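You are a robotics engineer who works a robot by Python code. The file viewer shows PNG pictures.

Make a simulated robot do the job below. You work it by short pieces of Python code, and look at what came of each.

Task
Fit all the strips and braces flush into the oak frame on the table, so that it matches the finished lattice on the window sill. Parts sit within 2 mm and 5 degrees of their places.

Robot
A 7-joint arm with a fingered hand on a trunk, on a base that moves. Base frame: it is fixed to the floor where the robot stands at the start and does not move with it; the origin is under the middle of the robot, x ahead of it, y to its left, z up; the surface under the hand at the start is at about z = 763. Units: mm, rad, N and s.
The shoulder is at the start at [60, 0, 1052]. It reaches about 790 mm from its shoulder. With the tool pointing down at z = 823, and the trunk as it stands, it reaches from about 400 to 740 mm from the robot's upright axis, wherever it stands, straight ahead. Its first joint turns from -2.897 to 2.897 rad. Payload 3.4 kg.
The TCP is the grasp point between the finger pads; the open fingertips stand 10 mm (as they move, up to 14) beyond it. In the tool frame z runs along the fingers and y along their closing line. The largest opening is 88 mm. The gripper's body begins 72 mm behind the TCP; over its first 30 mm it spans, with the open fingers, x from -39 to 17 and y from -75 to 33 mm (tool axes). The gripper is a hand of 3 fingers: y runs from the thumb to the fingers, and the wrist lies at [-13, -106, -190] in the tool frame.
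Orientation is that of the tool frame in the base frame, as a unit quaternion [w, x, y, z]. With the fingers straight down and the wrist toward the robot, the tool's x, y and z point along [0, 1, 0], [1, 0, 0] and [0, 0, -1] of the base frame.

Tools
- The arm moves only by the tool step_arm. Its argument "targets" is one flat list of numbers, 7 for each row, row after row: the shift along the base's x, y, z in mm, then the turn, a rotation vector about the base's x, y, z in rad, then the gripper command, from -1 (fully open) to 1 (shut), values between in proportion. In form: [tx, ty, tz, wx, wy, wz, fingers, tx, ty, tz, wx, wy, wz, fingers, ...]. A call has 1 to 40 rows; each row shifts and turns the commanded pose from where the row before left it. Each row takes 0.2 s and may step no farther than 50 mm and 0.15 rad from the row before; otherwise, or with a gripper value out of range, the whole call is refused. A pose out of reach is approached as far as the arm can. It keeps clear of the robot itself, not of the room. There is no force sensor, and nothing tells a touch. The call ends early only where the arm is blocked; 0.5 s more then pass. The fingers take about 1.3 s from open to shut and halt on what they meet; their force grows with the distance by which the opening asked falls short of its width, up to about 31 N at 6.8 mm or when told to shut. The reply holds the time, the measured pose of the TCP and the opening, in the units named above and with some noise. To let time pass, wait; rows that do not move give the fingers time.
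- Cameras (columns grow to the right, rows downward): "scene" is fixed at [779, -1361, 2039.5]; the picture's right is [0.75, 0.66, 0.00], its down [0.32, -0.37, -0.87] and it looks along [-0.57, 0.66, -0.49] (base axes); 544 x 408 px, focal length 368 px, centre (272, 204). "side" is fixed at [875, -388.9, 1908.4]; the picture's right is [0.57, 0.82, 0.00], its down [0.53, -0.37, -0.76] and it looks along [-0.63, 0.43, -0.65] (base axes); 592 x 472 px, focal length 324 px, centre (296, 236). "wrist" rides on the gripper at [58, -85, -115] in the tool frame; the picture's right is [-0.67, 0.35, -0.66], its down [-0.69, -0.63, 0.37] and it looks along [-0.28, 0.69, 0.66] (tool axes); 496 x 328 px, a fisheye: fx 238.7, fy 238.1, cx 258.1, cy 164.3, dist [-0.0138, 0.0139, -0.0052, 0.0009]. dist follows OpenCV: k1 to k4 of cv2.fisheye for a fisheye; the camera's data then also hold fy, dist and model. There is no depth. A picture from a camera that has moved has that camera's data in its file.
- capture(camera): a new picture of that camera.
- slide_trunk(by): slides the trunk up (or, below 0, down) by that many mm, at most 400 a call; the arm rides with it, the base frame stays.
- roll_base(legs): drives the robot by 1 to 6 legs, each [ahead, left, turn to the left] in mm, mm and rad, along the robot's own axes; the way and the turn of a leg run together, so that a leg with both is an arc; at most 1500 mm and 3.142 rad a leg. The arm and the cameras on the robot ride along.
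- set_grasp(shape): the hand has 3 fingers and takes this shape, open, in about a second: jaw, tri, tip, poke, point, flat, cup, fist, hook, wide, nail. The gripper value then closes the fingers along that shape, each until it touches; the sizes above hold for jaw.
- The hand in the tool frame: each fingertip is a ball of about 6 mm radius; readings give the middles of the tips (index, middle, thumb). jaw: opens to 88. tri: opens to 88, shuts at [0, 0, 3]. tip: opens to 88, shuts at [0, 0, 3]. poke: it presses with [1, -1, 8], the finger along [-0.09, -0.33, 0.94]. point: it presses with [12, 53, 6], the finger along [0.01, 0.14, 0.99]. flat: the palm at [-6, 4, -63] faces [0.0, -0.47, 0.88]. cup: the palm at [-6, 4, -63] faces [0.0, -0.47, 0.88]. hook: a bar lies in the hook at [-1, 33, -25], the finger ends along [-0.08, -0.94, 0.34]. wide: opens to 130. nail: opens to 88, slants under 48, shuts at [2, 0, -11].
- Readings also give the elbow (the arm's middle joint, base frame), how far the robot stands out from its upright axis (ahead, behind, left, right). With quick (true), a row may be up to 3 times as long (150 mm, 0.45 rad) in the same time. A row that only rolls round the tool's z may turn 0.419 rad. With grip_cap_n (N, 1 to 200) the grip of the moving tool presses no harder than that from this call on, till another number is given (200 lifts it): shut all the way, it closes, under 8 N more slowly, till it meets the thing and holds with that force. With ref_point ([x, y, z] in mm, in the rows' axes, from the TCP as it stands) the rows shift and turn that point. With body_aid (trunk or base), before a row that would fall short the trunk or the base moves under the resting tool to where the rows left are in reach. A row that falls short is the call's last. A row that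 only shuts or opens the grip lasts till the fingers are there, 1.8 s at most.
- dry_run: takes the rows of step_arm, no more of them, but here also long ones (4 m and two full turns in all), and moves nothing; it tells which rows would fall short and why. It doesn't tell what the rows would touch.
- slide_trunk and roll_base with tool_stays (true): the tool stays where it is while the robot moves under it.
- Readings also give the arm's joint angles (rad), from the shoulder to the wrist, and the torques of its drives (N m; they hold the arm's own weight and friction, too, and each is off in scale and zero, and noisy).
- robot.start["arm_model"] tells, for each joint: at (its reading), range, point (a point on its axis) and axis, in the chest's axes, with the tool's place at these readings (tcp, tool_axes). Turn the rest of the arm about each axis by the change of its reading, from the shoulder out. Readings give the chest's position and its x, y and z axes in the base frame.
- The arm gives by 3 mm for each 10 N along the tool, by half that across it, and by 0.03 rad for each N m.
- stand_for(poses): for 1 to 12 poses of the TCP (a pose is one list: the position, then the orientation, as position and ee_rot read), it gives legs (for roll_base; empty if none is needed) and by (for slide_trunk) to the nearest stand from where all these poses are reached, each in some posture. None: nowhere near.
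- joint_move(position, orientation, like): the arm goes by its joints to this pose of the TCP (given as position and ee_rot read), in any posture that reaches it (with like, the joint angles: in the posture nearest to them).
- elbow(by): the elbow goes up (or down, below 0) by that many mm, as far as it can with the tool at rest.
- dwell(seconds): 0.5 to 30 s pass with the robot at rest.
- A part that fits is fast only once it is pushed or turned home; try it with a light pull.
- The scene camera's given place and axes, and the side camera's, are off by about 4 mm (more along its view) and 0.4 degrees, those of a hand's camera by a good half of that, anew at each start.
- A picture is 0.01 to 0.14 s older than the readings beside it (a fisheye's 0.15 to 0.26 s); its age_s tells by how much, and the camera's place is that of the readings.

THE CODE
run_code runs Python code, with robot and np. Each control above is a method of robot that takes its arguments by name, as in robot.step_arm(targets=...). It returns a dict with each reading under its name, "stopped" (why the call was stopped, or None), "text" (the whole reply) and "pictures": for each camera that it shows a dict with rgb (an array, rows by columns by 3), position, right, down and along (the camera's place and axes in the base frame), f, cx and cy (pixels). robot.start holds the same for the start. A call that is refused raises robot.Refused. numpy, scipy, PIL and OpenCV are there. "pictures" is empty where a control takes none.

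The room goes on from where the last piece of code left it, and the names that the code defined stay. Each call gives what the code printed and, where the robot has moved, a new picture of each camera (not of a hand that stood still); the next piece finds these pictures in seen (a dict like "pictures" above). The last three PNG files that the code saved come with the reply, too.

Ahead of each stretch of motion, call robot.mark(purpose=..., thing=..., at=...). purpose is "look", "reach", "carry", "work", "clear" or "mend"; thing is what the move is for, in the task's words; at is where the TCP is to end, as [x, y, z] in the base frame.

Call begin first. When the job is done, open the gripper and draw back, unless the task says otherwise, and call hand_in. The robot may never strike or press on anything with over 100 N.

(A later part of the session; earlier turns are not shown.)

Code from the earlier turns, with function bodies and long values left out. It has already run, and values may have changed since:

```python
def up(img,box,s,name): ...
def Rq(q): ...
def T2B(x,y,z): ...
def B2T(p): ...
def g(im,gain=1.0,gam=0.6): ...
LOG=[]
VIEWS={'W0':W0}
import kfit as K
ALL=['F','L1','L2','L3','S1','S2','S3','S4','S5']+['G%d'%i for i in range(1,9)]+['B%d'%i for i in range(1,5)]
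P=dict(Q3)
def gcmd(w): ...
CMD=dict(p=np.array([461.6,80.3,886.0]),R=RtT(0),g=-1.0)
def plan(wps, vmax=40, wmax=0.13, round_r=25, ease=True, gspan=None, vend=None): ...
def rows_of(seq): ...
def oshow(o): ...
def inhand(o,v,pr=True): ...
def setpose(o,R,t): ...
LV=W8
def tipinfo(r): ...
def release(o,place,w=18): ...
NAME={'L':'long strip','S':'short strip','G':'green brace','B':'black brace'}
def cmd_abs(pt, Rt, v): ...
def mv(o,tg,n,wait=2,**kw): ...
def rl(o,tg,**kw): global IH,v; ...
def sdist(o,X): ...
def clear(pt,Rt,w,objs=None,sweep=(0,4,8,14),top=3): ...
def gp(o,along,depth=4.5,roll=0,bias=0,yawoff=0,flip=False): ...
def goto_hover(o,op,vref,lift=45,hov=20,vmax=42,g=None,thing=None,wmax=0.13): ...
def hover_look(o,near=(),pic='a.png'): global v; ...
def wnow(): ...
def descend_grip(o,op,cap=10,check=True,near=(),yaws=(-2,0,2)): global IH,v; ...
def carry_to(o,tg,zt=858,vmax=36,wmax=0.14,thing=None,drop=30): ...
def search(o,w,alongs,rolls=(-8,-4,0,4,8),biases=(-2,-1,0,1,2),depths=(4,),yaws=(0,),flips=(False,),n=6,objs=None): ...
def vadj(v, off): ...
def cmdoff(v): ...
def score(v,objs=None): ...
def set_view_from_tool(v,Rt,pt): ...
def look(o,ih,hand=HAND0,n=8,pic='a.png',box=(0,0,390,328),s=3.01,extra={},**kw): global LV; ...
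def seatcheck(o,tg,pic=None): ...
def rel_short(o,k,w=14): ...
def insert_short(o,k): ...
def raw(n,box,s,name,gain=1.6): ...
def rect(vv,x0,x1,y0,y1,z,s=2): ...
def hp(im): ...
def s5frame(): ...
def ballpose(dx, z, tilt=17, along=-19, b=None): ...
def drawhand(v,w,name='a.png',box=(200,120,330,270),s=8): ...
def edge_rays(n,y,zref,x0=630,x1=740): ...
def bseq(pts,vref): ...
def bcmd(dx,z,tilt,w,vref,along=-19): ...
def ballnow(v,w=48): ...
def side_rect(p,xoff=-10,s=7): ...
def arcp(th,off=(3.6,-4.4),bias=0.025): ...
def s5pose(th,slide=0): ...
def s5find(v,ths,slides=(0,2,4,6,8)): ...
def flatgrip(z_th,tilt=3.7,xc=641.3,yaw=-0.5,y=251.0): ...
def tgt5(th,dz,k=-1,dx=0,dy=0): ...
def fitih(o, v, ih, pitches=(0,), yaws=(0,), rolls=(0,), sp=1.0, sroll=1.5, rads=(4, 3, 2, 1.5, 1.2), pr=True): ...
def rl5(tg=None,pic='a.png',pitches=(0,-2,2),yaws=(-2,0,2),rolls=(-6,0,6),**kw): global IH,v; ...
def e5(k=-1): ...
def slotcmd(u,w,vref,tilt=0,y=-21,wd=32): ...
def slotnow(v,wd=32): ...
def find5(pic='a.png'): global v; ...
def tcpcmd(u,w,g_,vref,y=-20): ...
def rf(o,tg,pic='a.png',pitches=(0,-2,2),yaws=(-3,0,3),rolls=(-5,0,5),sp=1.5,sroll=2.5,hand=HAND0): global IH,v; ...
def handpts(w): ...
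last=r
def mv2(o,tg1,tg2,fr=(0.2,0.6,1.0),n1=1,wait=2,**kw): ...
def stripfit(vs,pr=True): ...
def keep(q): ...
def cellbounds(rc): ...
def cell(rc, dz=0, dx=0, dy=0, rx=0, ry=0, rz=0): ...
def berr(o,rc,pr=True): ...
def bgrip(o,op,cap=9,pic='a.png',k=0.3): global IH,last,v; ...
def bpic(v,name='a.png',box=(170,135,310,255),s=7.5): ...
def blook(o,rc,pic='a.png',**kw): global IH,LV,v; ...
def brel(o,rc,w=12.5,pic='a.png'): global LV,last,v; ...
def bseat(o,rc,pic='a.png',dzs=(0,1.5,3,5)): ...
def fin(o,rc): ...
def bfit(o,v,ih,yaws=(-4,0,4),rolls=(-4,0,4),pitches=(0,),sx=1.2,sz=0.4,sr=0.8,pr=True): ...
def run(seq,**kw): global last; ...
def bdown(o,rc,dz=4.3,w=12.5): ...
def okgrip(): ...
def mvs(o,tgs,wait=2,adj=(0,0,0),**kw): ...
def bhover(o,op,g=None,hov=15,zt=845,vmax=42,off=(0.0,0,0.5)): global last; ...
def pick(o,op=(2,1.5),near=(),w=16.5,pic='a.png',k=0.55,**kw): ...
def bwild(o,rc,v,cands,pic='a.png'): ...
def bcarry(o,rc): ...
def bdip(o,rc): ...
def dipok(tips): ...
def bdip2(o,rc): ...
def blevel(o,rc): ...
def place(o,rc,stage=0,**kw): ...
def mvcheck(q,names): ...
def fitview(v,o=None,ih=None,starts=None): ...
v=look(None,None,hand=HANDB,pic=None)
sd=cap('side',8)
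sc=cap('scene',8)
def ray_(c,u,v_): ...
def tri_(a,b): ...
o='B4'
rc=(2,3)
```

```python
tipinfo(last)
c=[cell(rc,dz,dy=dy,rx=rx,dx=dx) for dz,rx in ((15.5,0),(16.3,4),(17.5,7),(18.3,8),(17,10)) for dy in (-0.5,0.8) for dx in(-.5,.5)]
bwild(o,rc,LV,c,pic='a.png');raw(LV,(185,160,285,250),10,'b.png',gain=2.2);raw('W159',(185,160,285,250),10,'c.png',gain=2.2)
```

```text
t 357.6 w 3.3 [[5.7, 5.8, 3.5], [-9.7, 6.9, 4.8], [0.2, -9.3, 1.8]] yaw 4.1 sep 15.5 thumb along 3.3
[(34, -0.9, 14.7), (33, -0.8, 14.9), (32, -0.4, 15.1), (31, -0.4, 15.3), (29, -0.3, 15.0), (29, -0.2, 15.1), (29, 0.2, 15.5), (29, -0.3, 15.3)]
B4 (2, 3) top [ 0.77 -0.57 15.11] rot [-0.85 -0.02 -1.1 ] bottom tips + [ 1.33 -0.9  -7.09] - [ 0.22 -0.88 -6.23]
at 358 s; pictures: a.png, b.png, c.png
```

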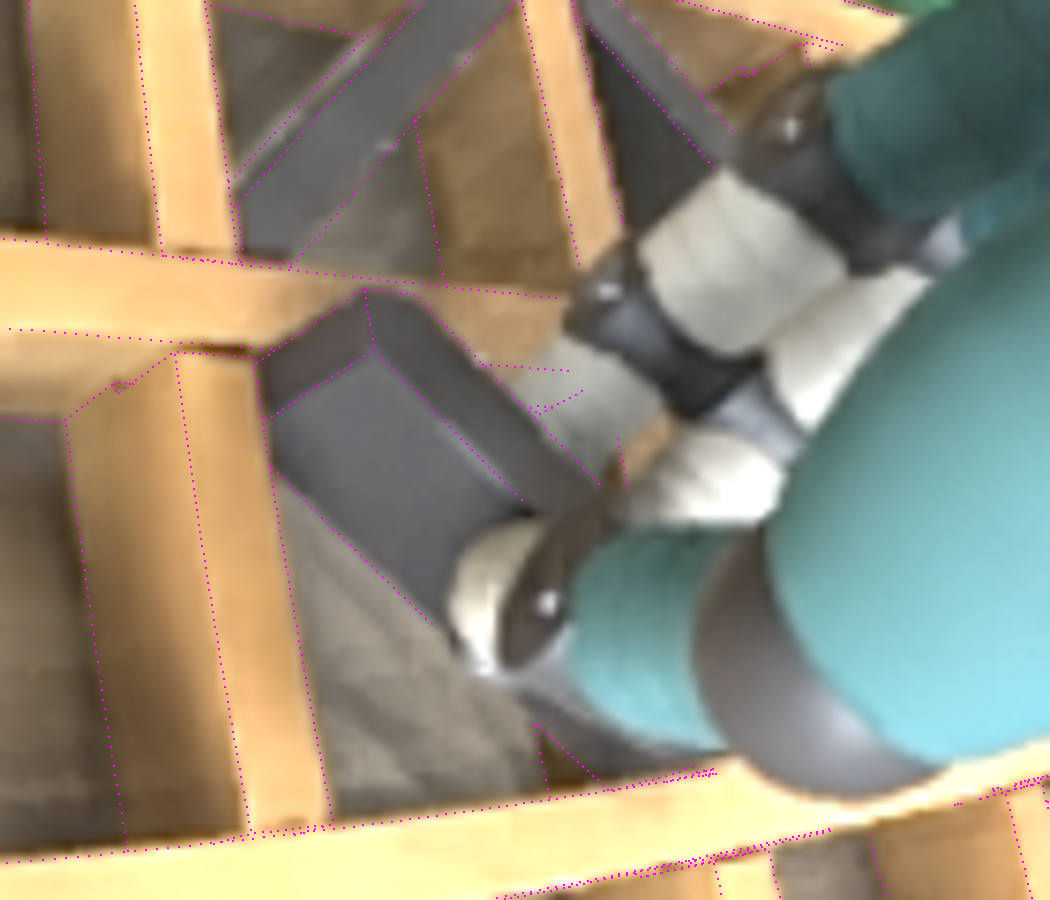

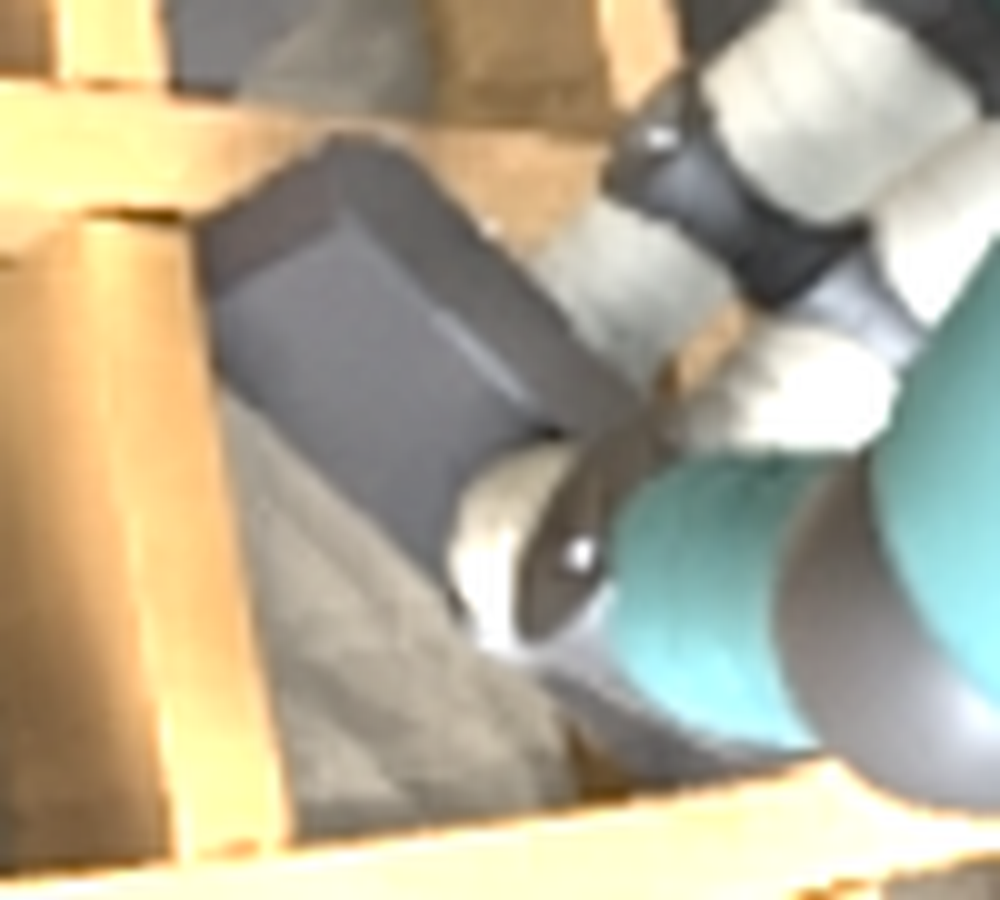

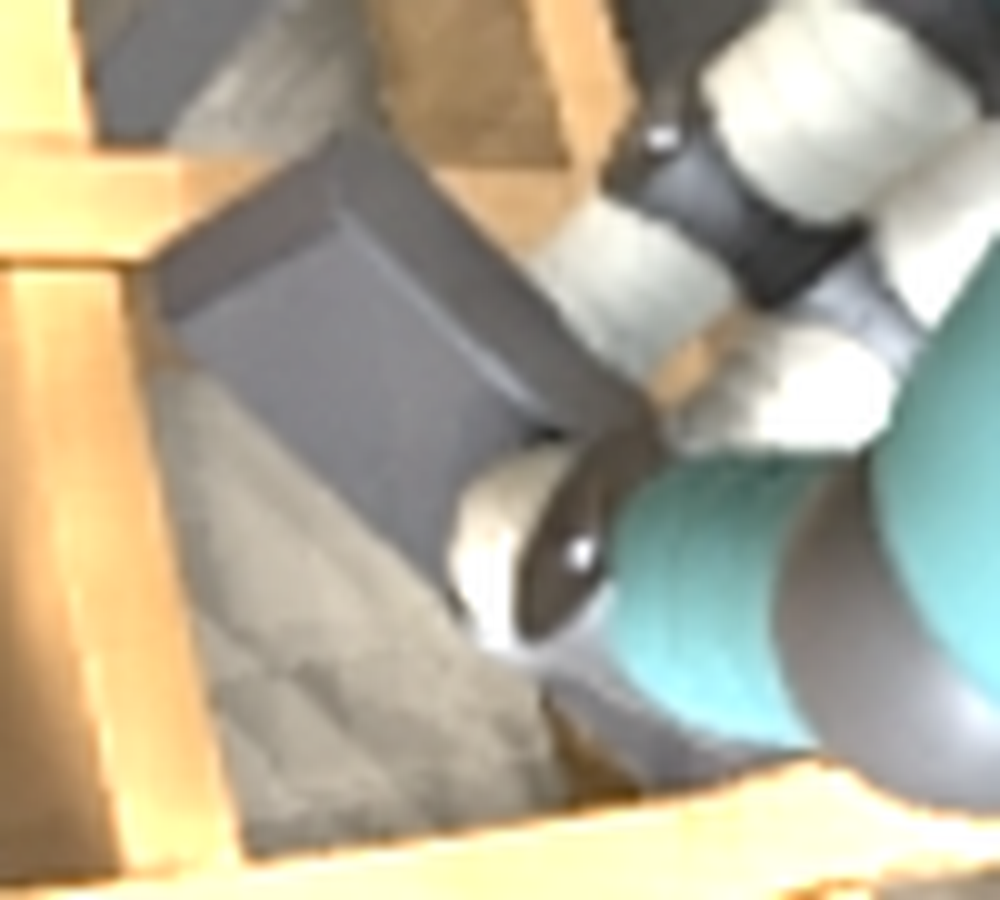

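```python
P[o+'.x']+=0;d,e,tips=berr(o,rc)
R_,t_=cell(rc,15.3,dx=0.3,dy=-0.3);setpose(o,R_,t_);IH=inhand(o,LV)
d,e,tips=bdown(o,rc)
if -1.3<d[2]<0.8 and abs(e[0])<1.5: fin(o,rc);print('seated')
```

```text
B4 (2, 3) top [ 0.77 -0.57 15.11] rot [-0.85 -0.02 -1.1 ] bottom tips + [ 1.33 -0.9  -7.09] - [ 0.22 -0.88 -6.23]
B4 in hand: pos [ 0.53 -2.02 -0.94] rot [-0.19  3.37 -2.92]
t 358.7 T [413.1 402.6 813.4] read-cmd [ 0.2 -0.4  0.4] w 3.3 tau [0.27, -4.99, 1.15, -2.66, 0.18, 0.35] rows 4
t 360.2 w 11.8 [[6.5, 12.1, 4.1], [-10.7, 12.3, 4.2], [0.3, -13.4, 2.3]] yaw 0.7 sep 25.6 thumb along 2.7
W161 view scores [1697, 1696, 1696] cmd-true [0.7 1.7 0.2] [-0.2  0.3  0.1]
B4 (2, 3) top [-0.01  0.3   0.92] rot [-1.01  0.62  0.37] bottom tips + [ -0.44  -0.1  -21.37] - [ -0.06  -0.09 -20.35]
at 360 s; pictures: scene, wrist, side, a.png
```

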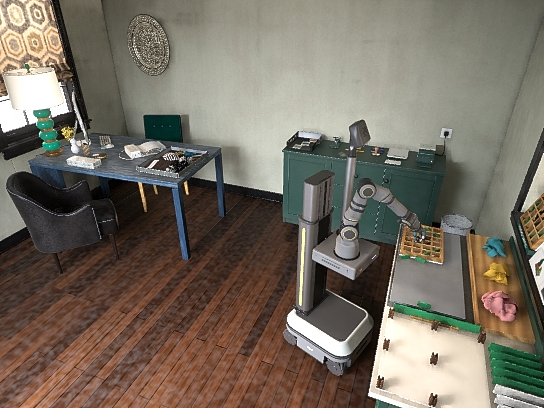

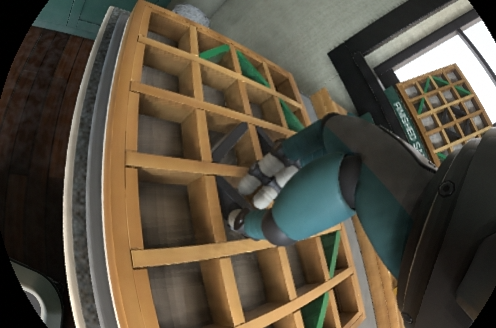

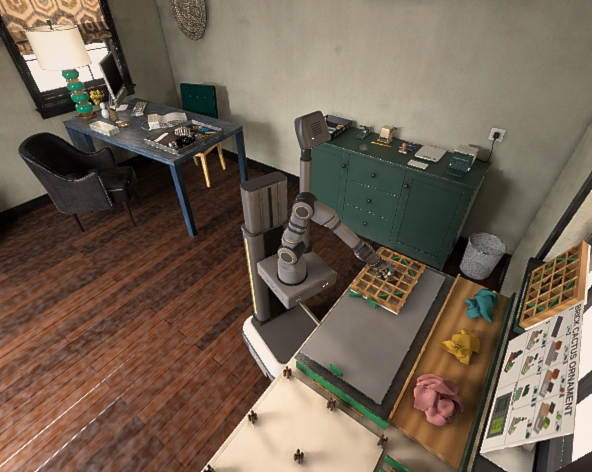

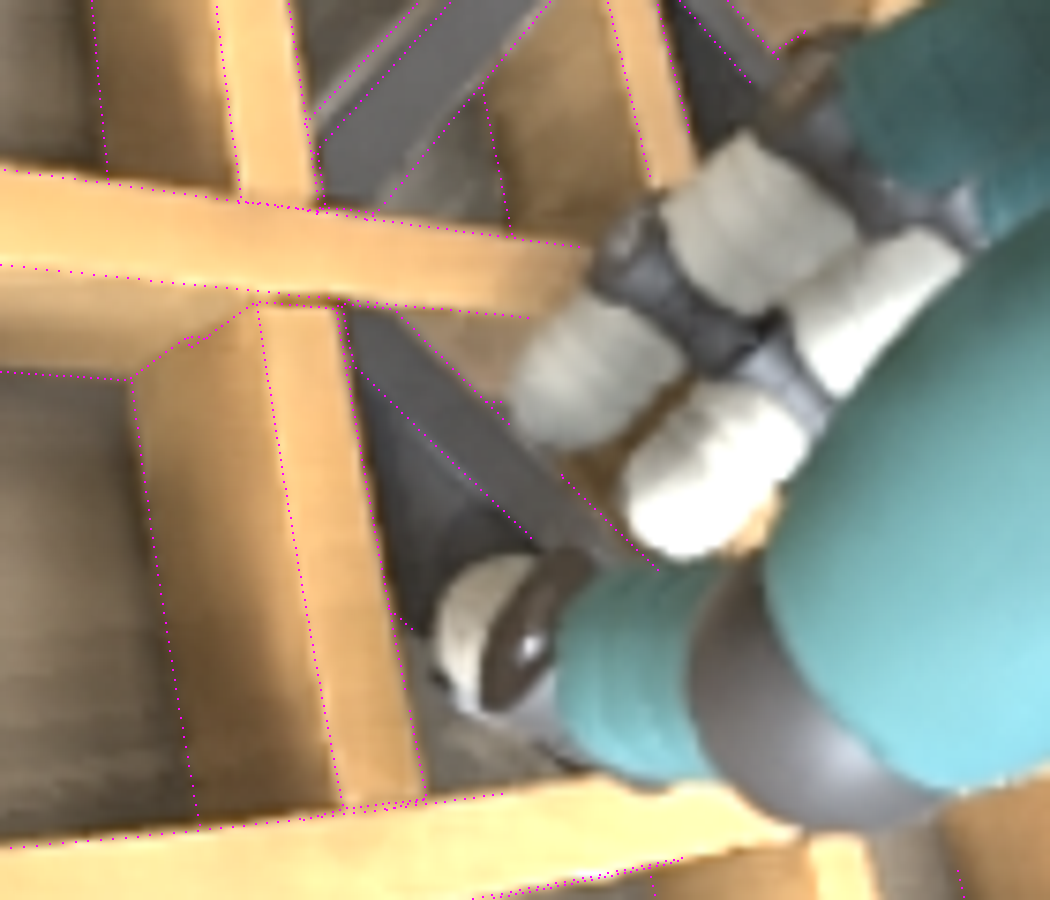

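```python
fin(o,rc)
o='G6';rc=(3,4);op=(2,1.5,0,0,0,True)
pick(o,op);print(okgrip())
```

```text
t 365.5 T [482.8 -99.7 815.6] read-cmd [ 0.8  0.  -0.1] w 15.3 tau [0.85, -11.25, 1.43, -4.17, -0.3, 0.01] rows 26
W162 view scores [49, 49, 49] cmd-true [1.3 0.  0.9] [ 0.3 -0.1  0.1]
W162 n 62 med|r| 0.15 | 
G6 {'x': 480.07, 'y': -99.54, 'z': 0, 'a': 86.42, 'rx': 0.0, 'ry': 0.0}
clearance [(3.9, 'G6', 'thumb'), (297.8, 'G2', 'thumb'), (316.2, 'G1', 'thumb')]
t 367.4 T [ 482.7 -101.5  799.2] read-cmd [-0.1 -1.9 -0.3] w 15.3 tau [1.13, -11.31, 0.86, -4.19, -0.34, 0.03] rows 4
t 368.8 w 3.3 [[5.1, 5.6, 4.5], [-9.1, 7.5, 3.2], [-0.4, -9.1, 2.6]] yaw 7.6 sep 15.3 thumb along 3.7
W163 no landmarks: commanded pose used
tool z below top 1.0
scores [(55, -94.3, 4.3, 0.6), (55, -94.3, 4.5, 0.5), (54, -94.4, 4.3, 0.5), (53, -94.4, 4.4, 0.5), (37, -94.9, 4.2, 0.5)]
G6 in hand: pos [ 1.42 -5.89  1.54] rot [ 1.    4.32 -0.69]
G6 {'x': 476.81, 'y': -100.66, 'z': 0.56, 'a': -94.27, 'rx': 0.98, 'ry': 4.33}
True
at 369 s; pictures: scene, wrist, side, b.png, a.png
```

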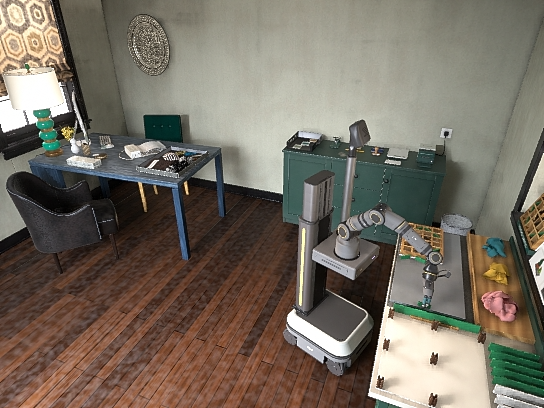

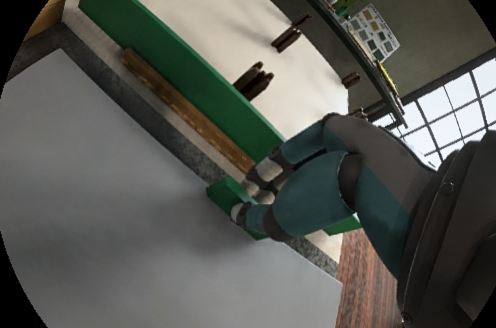

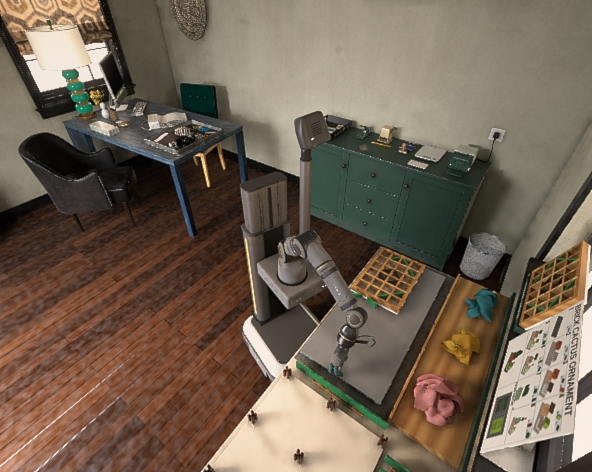

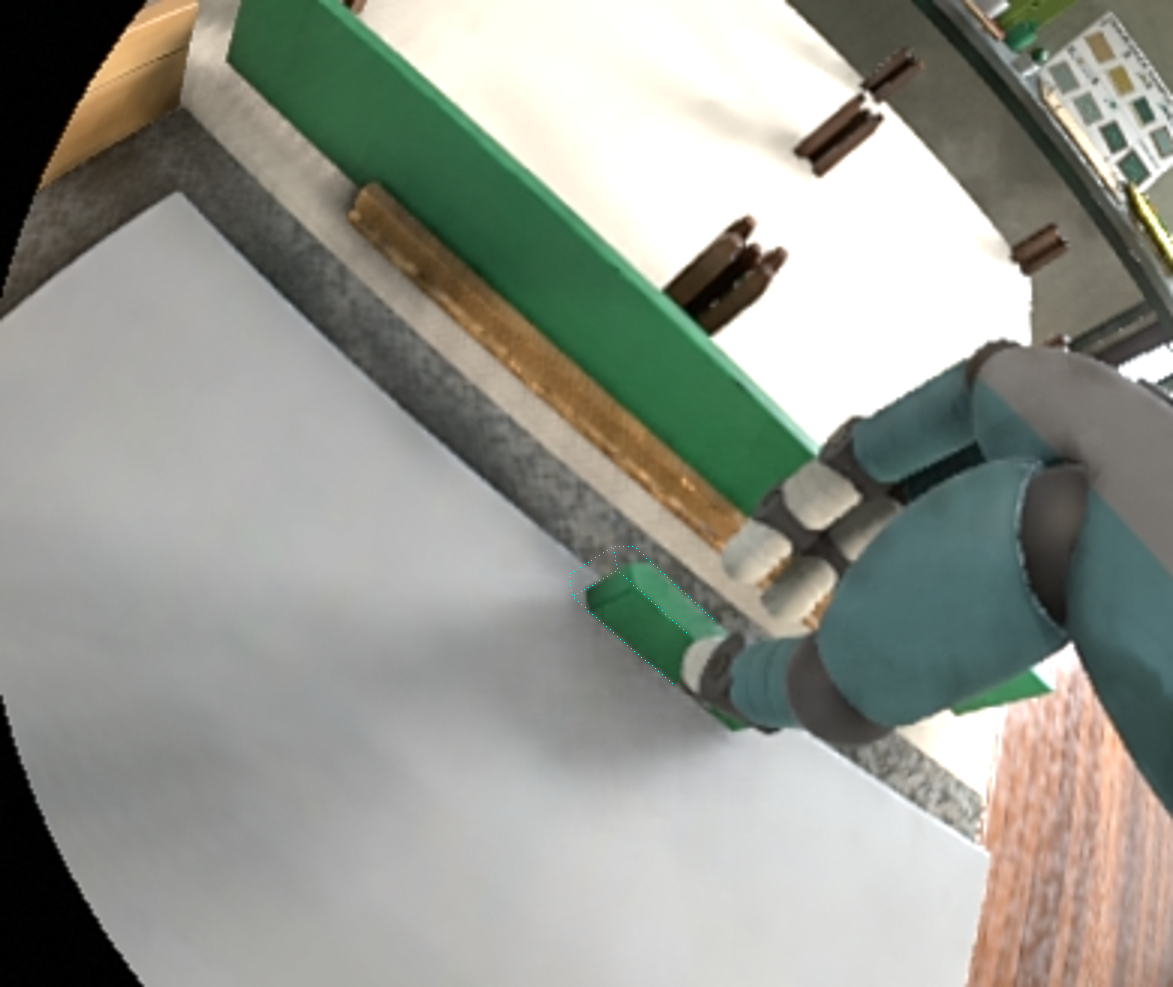

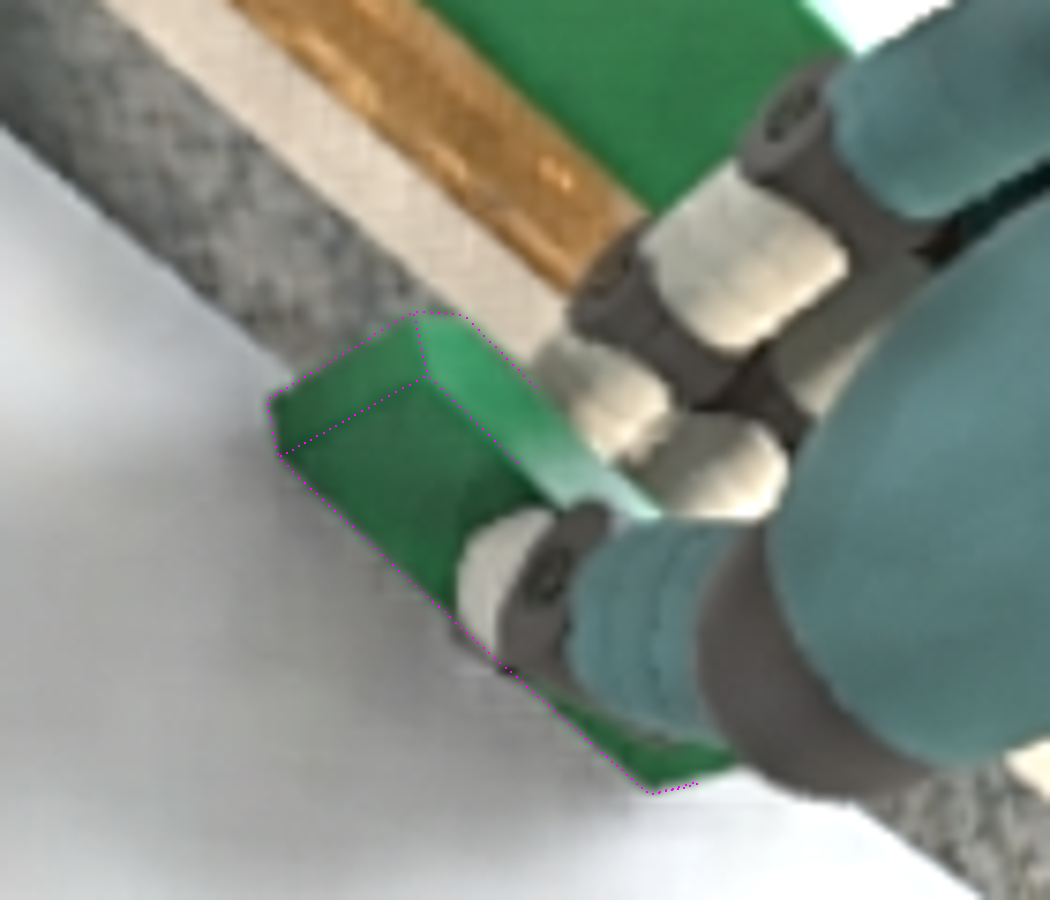

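```python
def relh(o,rc,w=15.5,need=0.8):
    for dz in np.arange(4.3,14,0.5):
        Ro,to=cell(rc,dz);Rt=Ro@IH[0].T;pt=to-Rt@IH[1]
        c=clear(pt,Rt,w,objs=[q for q in ALL if q[0] in 'FLS'],sweep=(0,))
        if c[0][0]>need: return float(dz),c
    return 14.,c
dz,c=relh(o,rc);print(dz,c)
print(place(o,rc,dz=dz))
```

```text
9.8 [(1.0, 'S5', 'index'), (1.4, 'F', 'thumb'), (5.7, 'L3', 'middle')]
t 374.6 T [359.8 352.  834.3] read-cmd [-0.7 -1.  -1.5] w 2.2 tau [0.85, -3.48, 0.74, -4.69, 0.22, 0.16] rows 25
t 374.6 w 2.2 [[5.1, 5.6, 4.5], [-8.4, 6.0, 3.7], [-0.4, -9.1, 2.6]] yaw 1.7 sep 14.9 thumb along 1.7
W164 view scores [1373, 1372, 1370] cmd-true [1.2 2.4 2.3] [-0.2  0.4  0.3]
G6 in hand: pos [-0.3  -6.21  1.53] rot [ 3.35  4.65 -1.67]
G6 (3, 4) top [-4.3  -1.13 26.49] rot [ 8.23 -0.11 -1.11] bottom tips + [-3.68  1.69  9.07] - [-4.78  2.3   0.79]
t 376.0 T [363.6 354.  824.6] read-cmd [-0.8 -1.1 -3.6] w 2.6 tau [1.59, -3.51, 0.34, -4.56, 0.15, -0.32] rows 7
W165 view scores [1471, 1471, 1470] cmd-true [-0.3  2.   2.6] [0.  0.4 0.2]
G6 in hand: pos [-0.5  -6.22  1.45] rot [ 3.98  4.59 -3.18]
G6 (3, 4) top [ 1.11 -3.3  18.78] rot [ 6.52  0.18 -1.48] bottom tips + [ 1.82 -1.02  0.42] - [ 0.32 -0.63 -6.14]
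t 377.1 T [362.9 353.1 828.2] read-cmd [-0.1 -1.5 -1.9] w 2.6 tau [2.09, -3.57, -0.07, -4.24, 0.18, -0.31] rows 5
W166 view scores [1416, 1415, 1414] cmd-true [-1.1  2.3  1.7] [0.1 0.5 0.3]
G6 in hand: pos [-0.59 -6.42  1.51] rot [ 4.31  4.53 -3.22]
G6 (3, 4) top [ 0.3  -3.58 21.73] rot [ 6.2  -0.05 -0.05] bottom tips + [ 0.34 -1.4   3.2 ] - [ 0.3  -1.06 -3.04]
t 378.4 T [360.3 355.3 821.5] read-cmd [-0.1 -1.4 -1.7] w 2.6 tau [1.24, -2.59, -0.02, -3.94, 0.21, -0.29] rows 5
W167 view scores [1387, 1387, 1382] cmd-true [-1.2  3.   1.3] [-0.3  0.6  0.1]
G6 in hand: pos [-0.51 -6.07  1.8 ] rot [ 1.38  3.58 -2.53]
G6 (3, 4) top [-0.4  -0.2  16.14] rot [-2.77 -1.31  0.71] bottom tips + [-0.24 -1.28 -7.01] - [ 0.45 -1.21 -4.21]
check after level
at 378 s; pictures: scene, wrist, side, c.png, b.png, a.png
```

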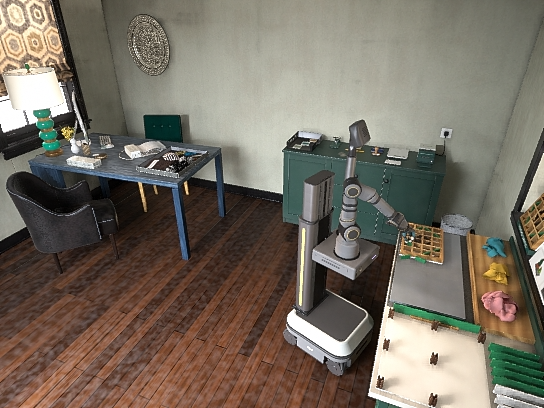

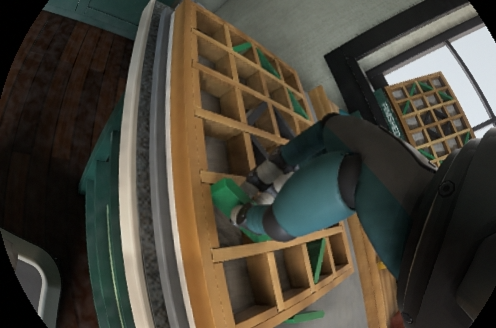

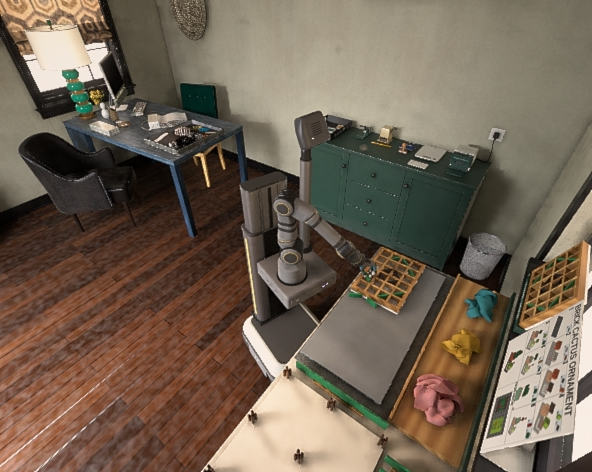

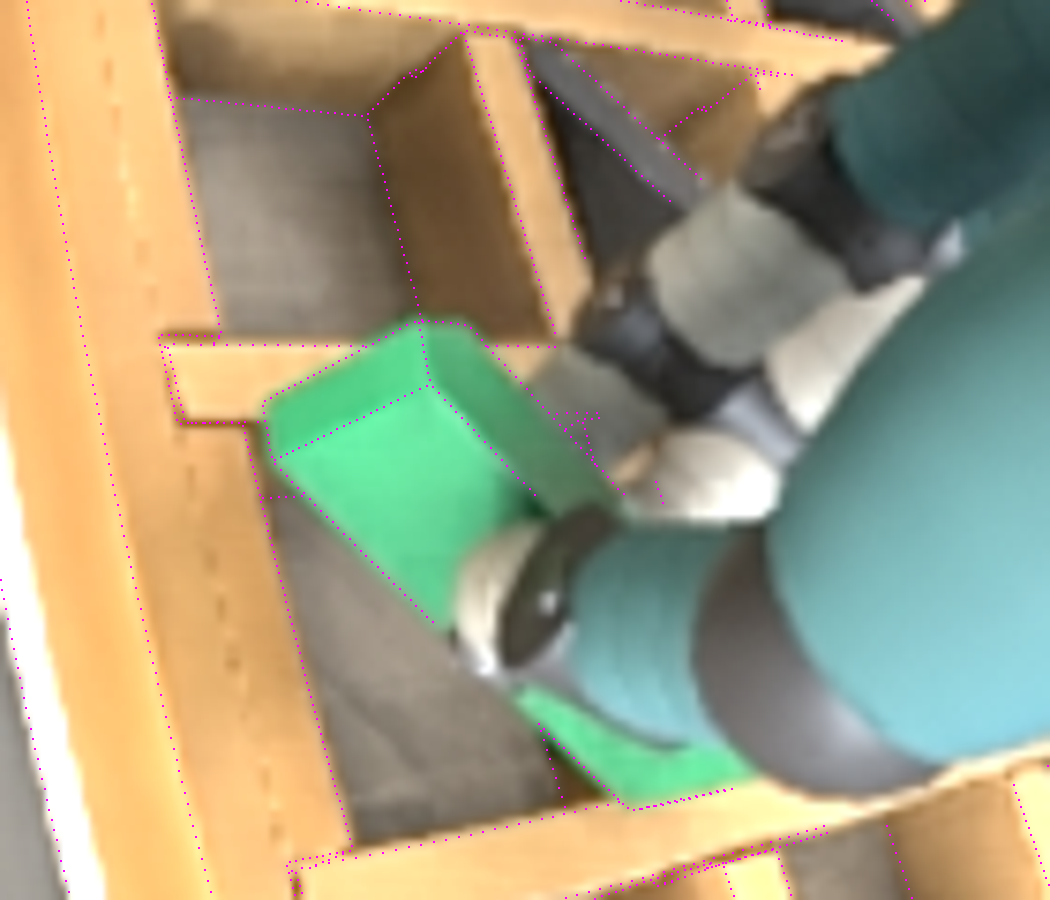

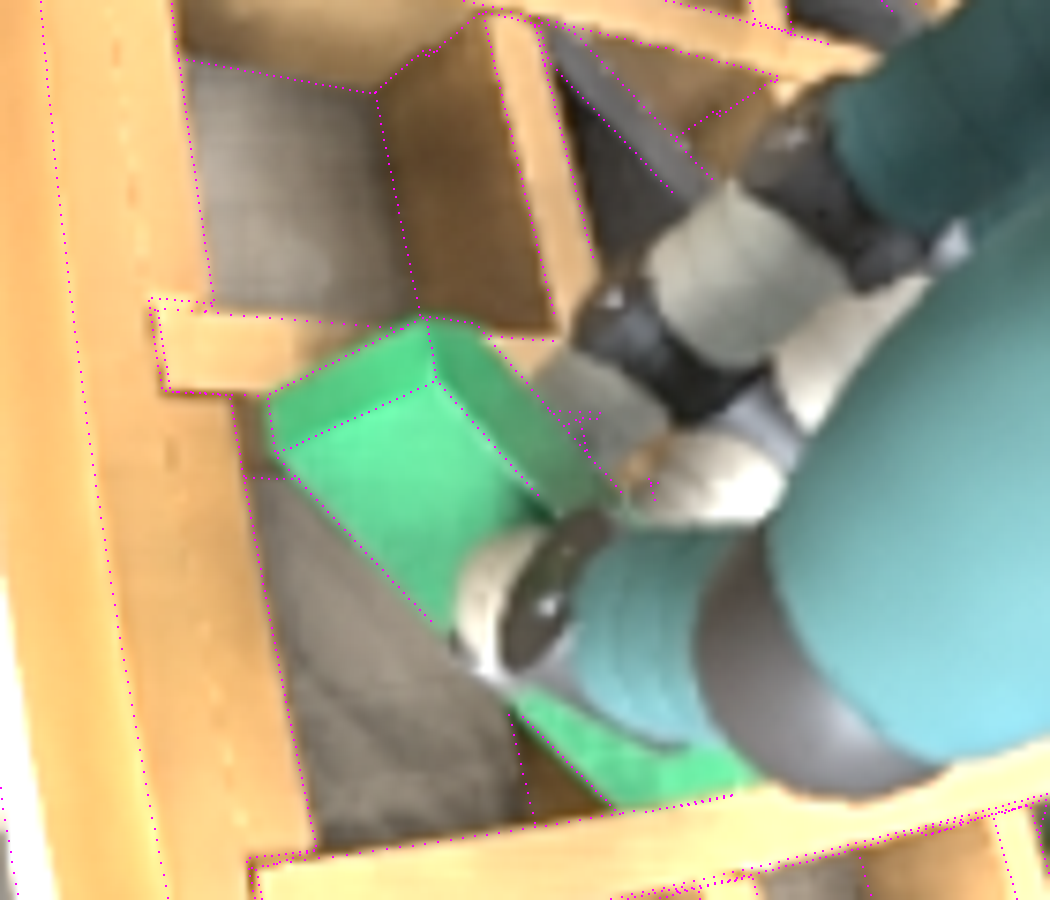

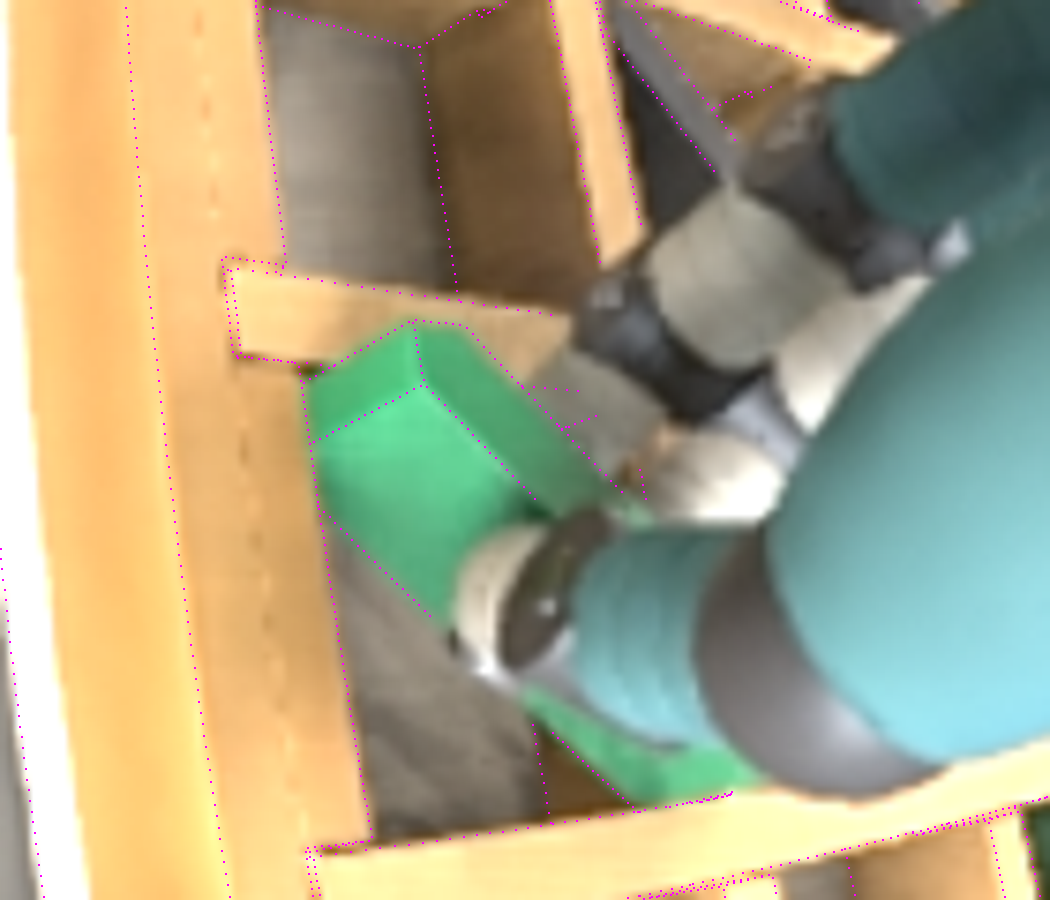

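```python
mvs(o,[cell(rc,13.5,dy=0.1,rx=-1.5,dx=-.2,ry=-.6),cell(rc,11,dy=0.15,rx=-0.7,dx=-.2,ry=-.6),cell(rc,9.6,dy=0.15,rx=-0.7,dx=-.2,ry=-.6)],wait=1)
d,e,tips=brel(o,rc,w=12.5)
```

```text
t 379.2 T [361.5 354.7 816. ] read-cmd [ 1.6 -2.5 -0.8] w 2.4 tau [0.56, -2.76, 0.79, -3.34, 0.15, 0.13] rows 4
t 380.8 w 10.9 [[4.9, 11.7, 4.4], [-8.1, 12.9, 4.7], [0.4, -13.4, 3.2]] yaw 5.3 sep 25.4 thumb along 4.4
W168 view scores [1350, 1350, 1349] cmd-true [-1.4  3.7  1.5] [0.  0.7 0.1]
G6 (3, 4) top [0.01 0.25 0.69] rot [-0.58 -0.24  0.17] bottom tips + [  0.01   0.03 -21.39] - [  0.18   0.03 -20.8 ]
at 381 s; pictures: scene, wrist, side, a.png
```

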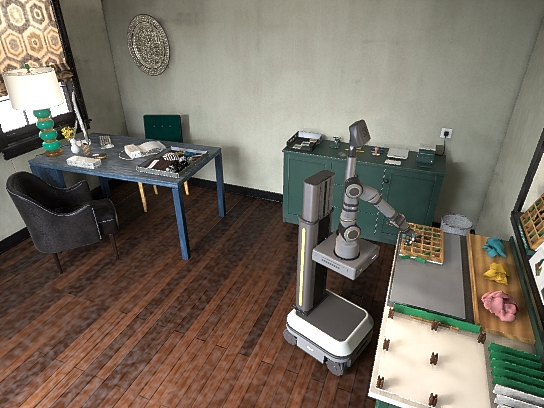

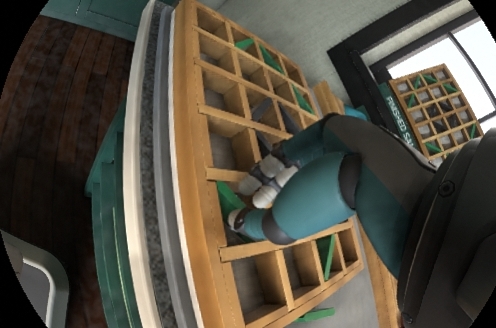

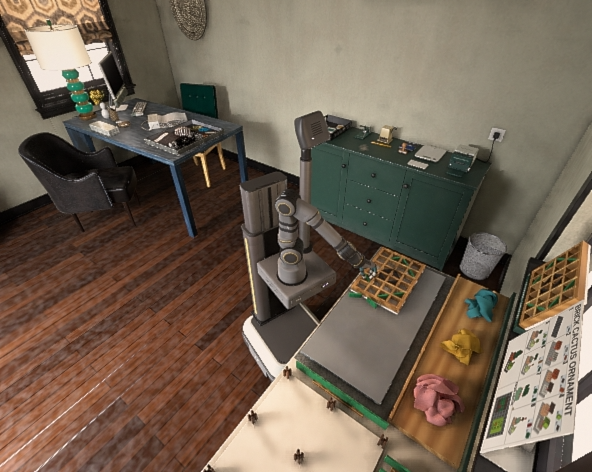

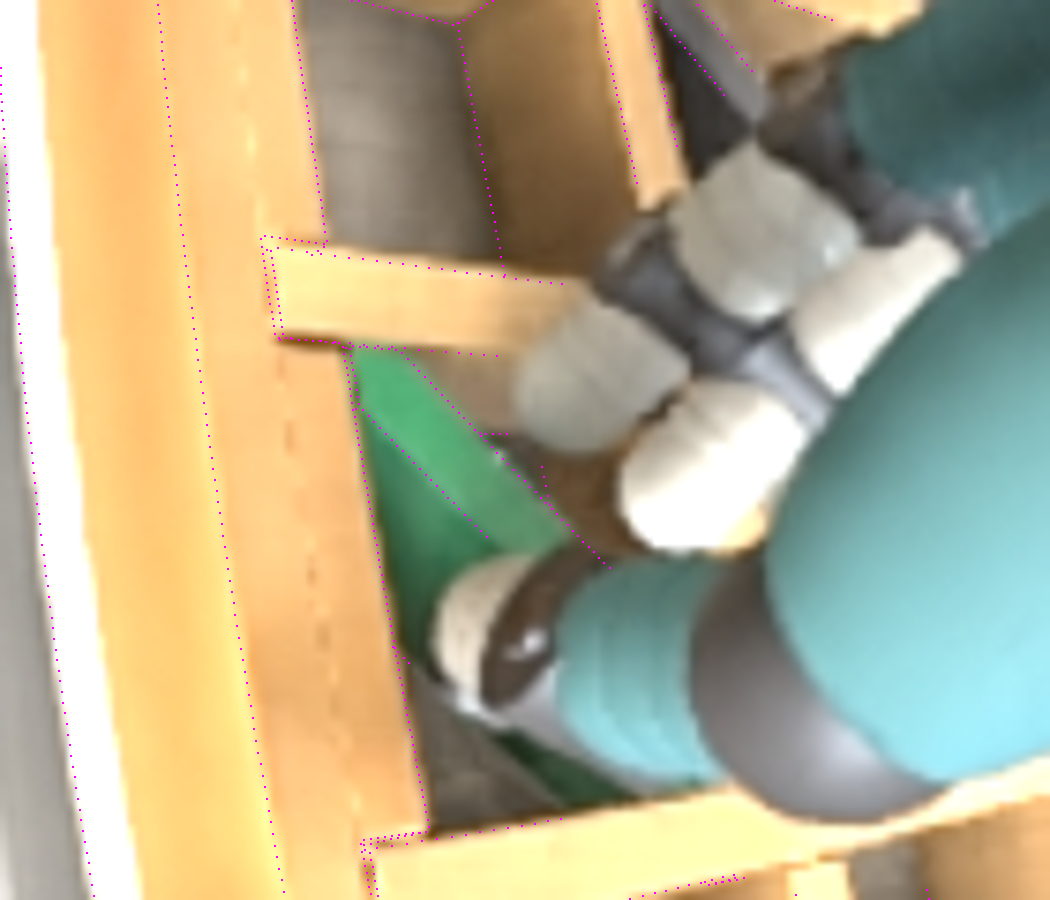

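```python
fin(o,rc)
mvcheck('B4',['W161','W164','W165','W166','W167','W168'])
o='G2';p0={k:P['G2.'+k] for k in 'xya'}
vs=[VIEWS[n] for n in ('W164','W165','W166','W167','W168')]
K.fit(vs,P,{'G2.'+k:(P['G2.'+k],1.0) for k in 'xya'},rads=(2,1.5,1.2),only=['G2'],verbose=False);oshow('G2')
P.update({'G2.'+k:p0[k] for k in 'xya'})
a=np.radians(p0['a']);ax=np.array([np.sin(a),-np.cos(a)])
for D in (40,50,60,70):
    P['G2.x'],P['G2.y']=np.array([p0['x'],p0['y']])+D*ax
    print(D,[(op,clear(*gp(o,*op),w,objs=['F','G2'])) for op,w in (((1,1.5,-4),15),((-2,1.5,-7,-1),15))])
P.update({'G2.'+k:p0[k] for k in 'xya'})
def toppose(o,along,roll,w,h,lat=0.3):
    pt,Rt=gp(o,along,0,roll,lat);ball=np.array([0,w/2+6,3.5]);return pt+[0,0,6+h]-Rt@ball,Rt
print(clear(*toppose(o,0,-10,15,0),15,objs=['F','G2','G1']))
print([l['fingertips'] for l in LOG if 14<l['width']<18][-8:])
```

```text
B4 (2, 3) views 6 pos [0.17 1.13 0.23] rot [-0.4  0.9  0.2] sd z 0.27
G2 {'x': 441.15, 'y': 250.16, 'z': 0, 'a': 74.59, 'rx': 0.0, 'ry': 0.0}
40 [((1, 1.5, -4), [(-1.1, 'F', 'index'), (2.9, 'G2', 'thumb')]), ((-2, 1.5, -7, -1), [(1.4, 'F', 'index'), (3.0, 'G2', 'index')])]
50 [((1, 1.5, -4), [(1.4, 'F', 'index'), (2.9, 'G2', 'thumb')]), ((-2, 1.5, -7, -1), [(3.0, 'G2', 'index'), (4.1, 'F', 'index')])]
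60 [((1, 1.5, -4), [(2.9, 'G2', 'thumb'), (4.1, 'F', 'index')]), ((-2, 1.5, -7, -1), [(3.0, 'G2', 'index'), (6.8, 'F', 'index')])]
70 [((1, 1.5, -4), [(2.9, 'G2', 'thumb'), (6.9, 'F', 'index')]), ((-2, 1.5, -7, -1), [(3.0, 'G2', 'index'), (9.6, 'F', 'index')])]
[(0.2, 'G2', 'middle'), (5.6, 'F', 'index'), (42.2, 'G1', 'index')]
[[[4.9, 14.0, 3.0], [-8.2, 14.1, 3.2], [-0.2, -14.7, 2.8]], [[4.9, 14.0, 3.0], [-8.2, 14.1, 3.2], [-0.2, -14.7, 2.8]], [[4.8, 13.8, 3.5], [-8.8, 14.7, 3.1], [0.7, -14.0, 2.9]], [[4.8, 13.8, 3.5], [-8.8, 14.7, 3.1], [0.7, -14.0, 2.9]], [[4.6, 14.4, 2.9], [-9.3, 13.7, 2.6], [0.8, -14.6, 1.3]], [[4.6, 14.4, 2.9], [-9.3, 13.7, 2.6], [0.8, -14.6, 1.3]], [[5.4, 14.3, 4.2], [-10.2, 14.0, 4.0], [-0.7, -14.4, 2.6]], [[5.4, 14.3, 4.2], [-10.2, 14.0, 4.0], [-0.7, -14.4, 2.6]]]
at 381 s; pictures: none, as the robot has not moved
```

```python
o='G2'
pt,Rt=toppose(o,0,-9,15,0);pc=pt+[0,0,11];p0_=CMD['p'].copy()
d=pc-p0_;d[2]=0;L=np.linalg.norm(d);u=d/L
a=p0_+u*12;a[2]=836;b=pc-u*15;b[2]=834
seq=plan([(p0_+[0,0,12],None,None),(a,None,None),(b,Rt,gcmd(15.5)),(pc,Rt,None)],vmax=32,round_r=12,wmax=0.13)
print(robot.dry_run(targets=rows_of(seq+[(pt,Rt,seq[-1][2]),(pt+np.r_[62*ax,0],Rt,seq[-1][2])]))['text'])
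print([clear(s[0],s[1],16,objs=[q for q in ALL if q[0] in 'FLS'],sweep=(0,),top=1) for s in seq])
robot.mark(purpose='reach',thing=NAME['G'],at=[float(x) for x in T2B(*pt)])
last=run(seq+[seq[-1]]*3);tipinfo(last)
hover_look(o,near=('G1',),pic='a.png');drawhand(v,wnow(),'b.png')
```

```text
every row is in reach
fingertips at the last pose, as now bent (base frame): [[401.0, 373.0, 804.0], [414.0, 375.0, 804.0], [406.0, 349.0, 801.0]]
[[(9.3, 'S5', 'index')], [(18.0, 'S3', 'thumb')], [(19.5, 'S3', 'middle')], [(17.0, 'L3', 'thumb')], [(16.5, 'F', 'thumb')], [(17.8, 'F', 'middle')], [(11.6, 'F', 'index')], [(10.4, 'F', 'index')]]
t 383.1 T [438.1 236.4 816.3] read-cmd [ 0.5 -0.8 -2.2] w 13.3 tau [0.61, -7.95, -0.45, -3.63, 0.39, 0.29] rows 11
t 383.1 w 13.3 [[4.6, 12.9, 4.5], [-9.1, 13.8, 4.4], [-2.0, -14.6, 3.2]] yaw 3.8 sep 27.9 thumb along 2.1
W169 view scores [1019, 1018, 1017] cmd-true [-1.6  1.6  1.3] [-0.3  0.6  0.3]
W169 n 1390 med|r| 0.17 | 
G2 {'x': 441.7, 'y': 250.17, 'z': 0, 'a': 73.58, 'rx': 0.0, 'ry': 0.0}
G1 {'x': 365.13, 'y': 243.62, 'z': 0, 'a': -58.3, 'rx': 0.0, 'ry': 0.0}
at 383 s; pictures: scene, wrist, side, a.png, b.png
```

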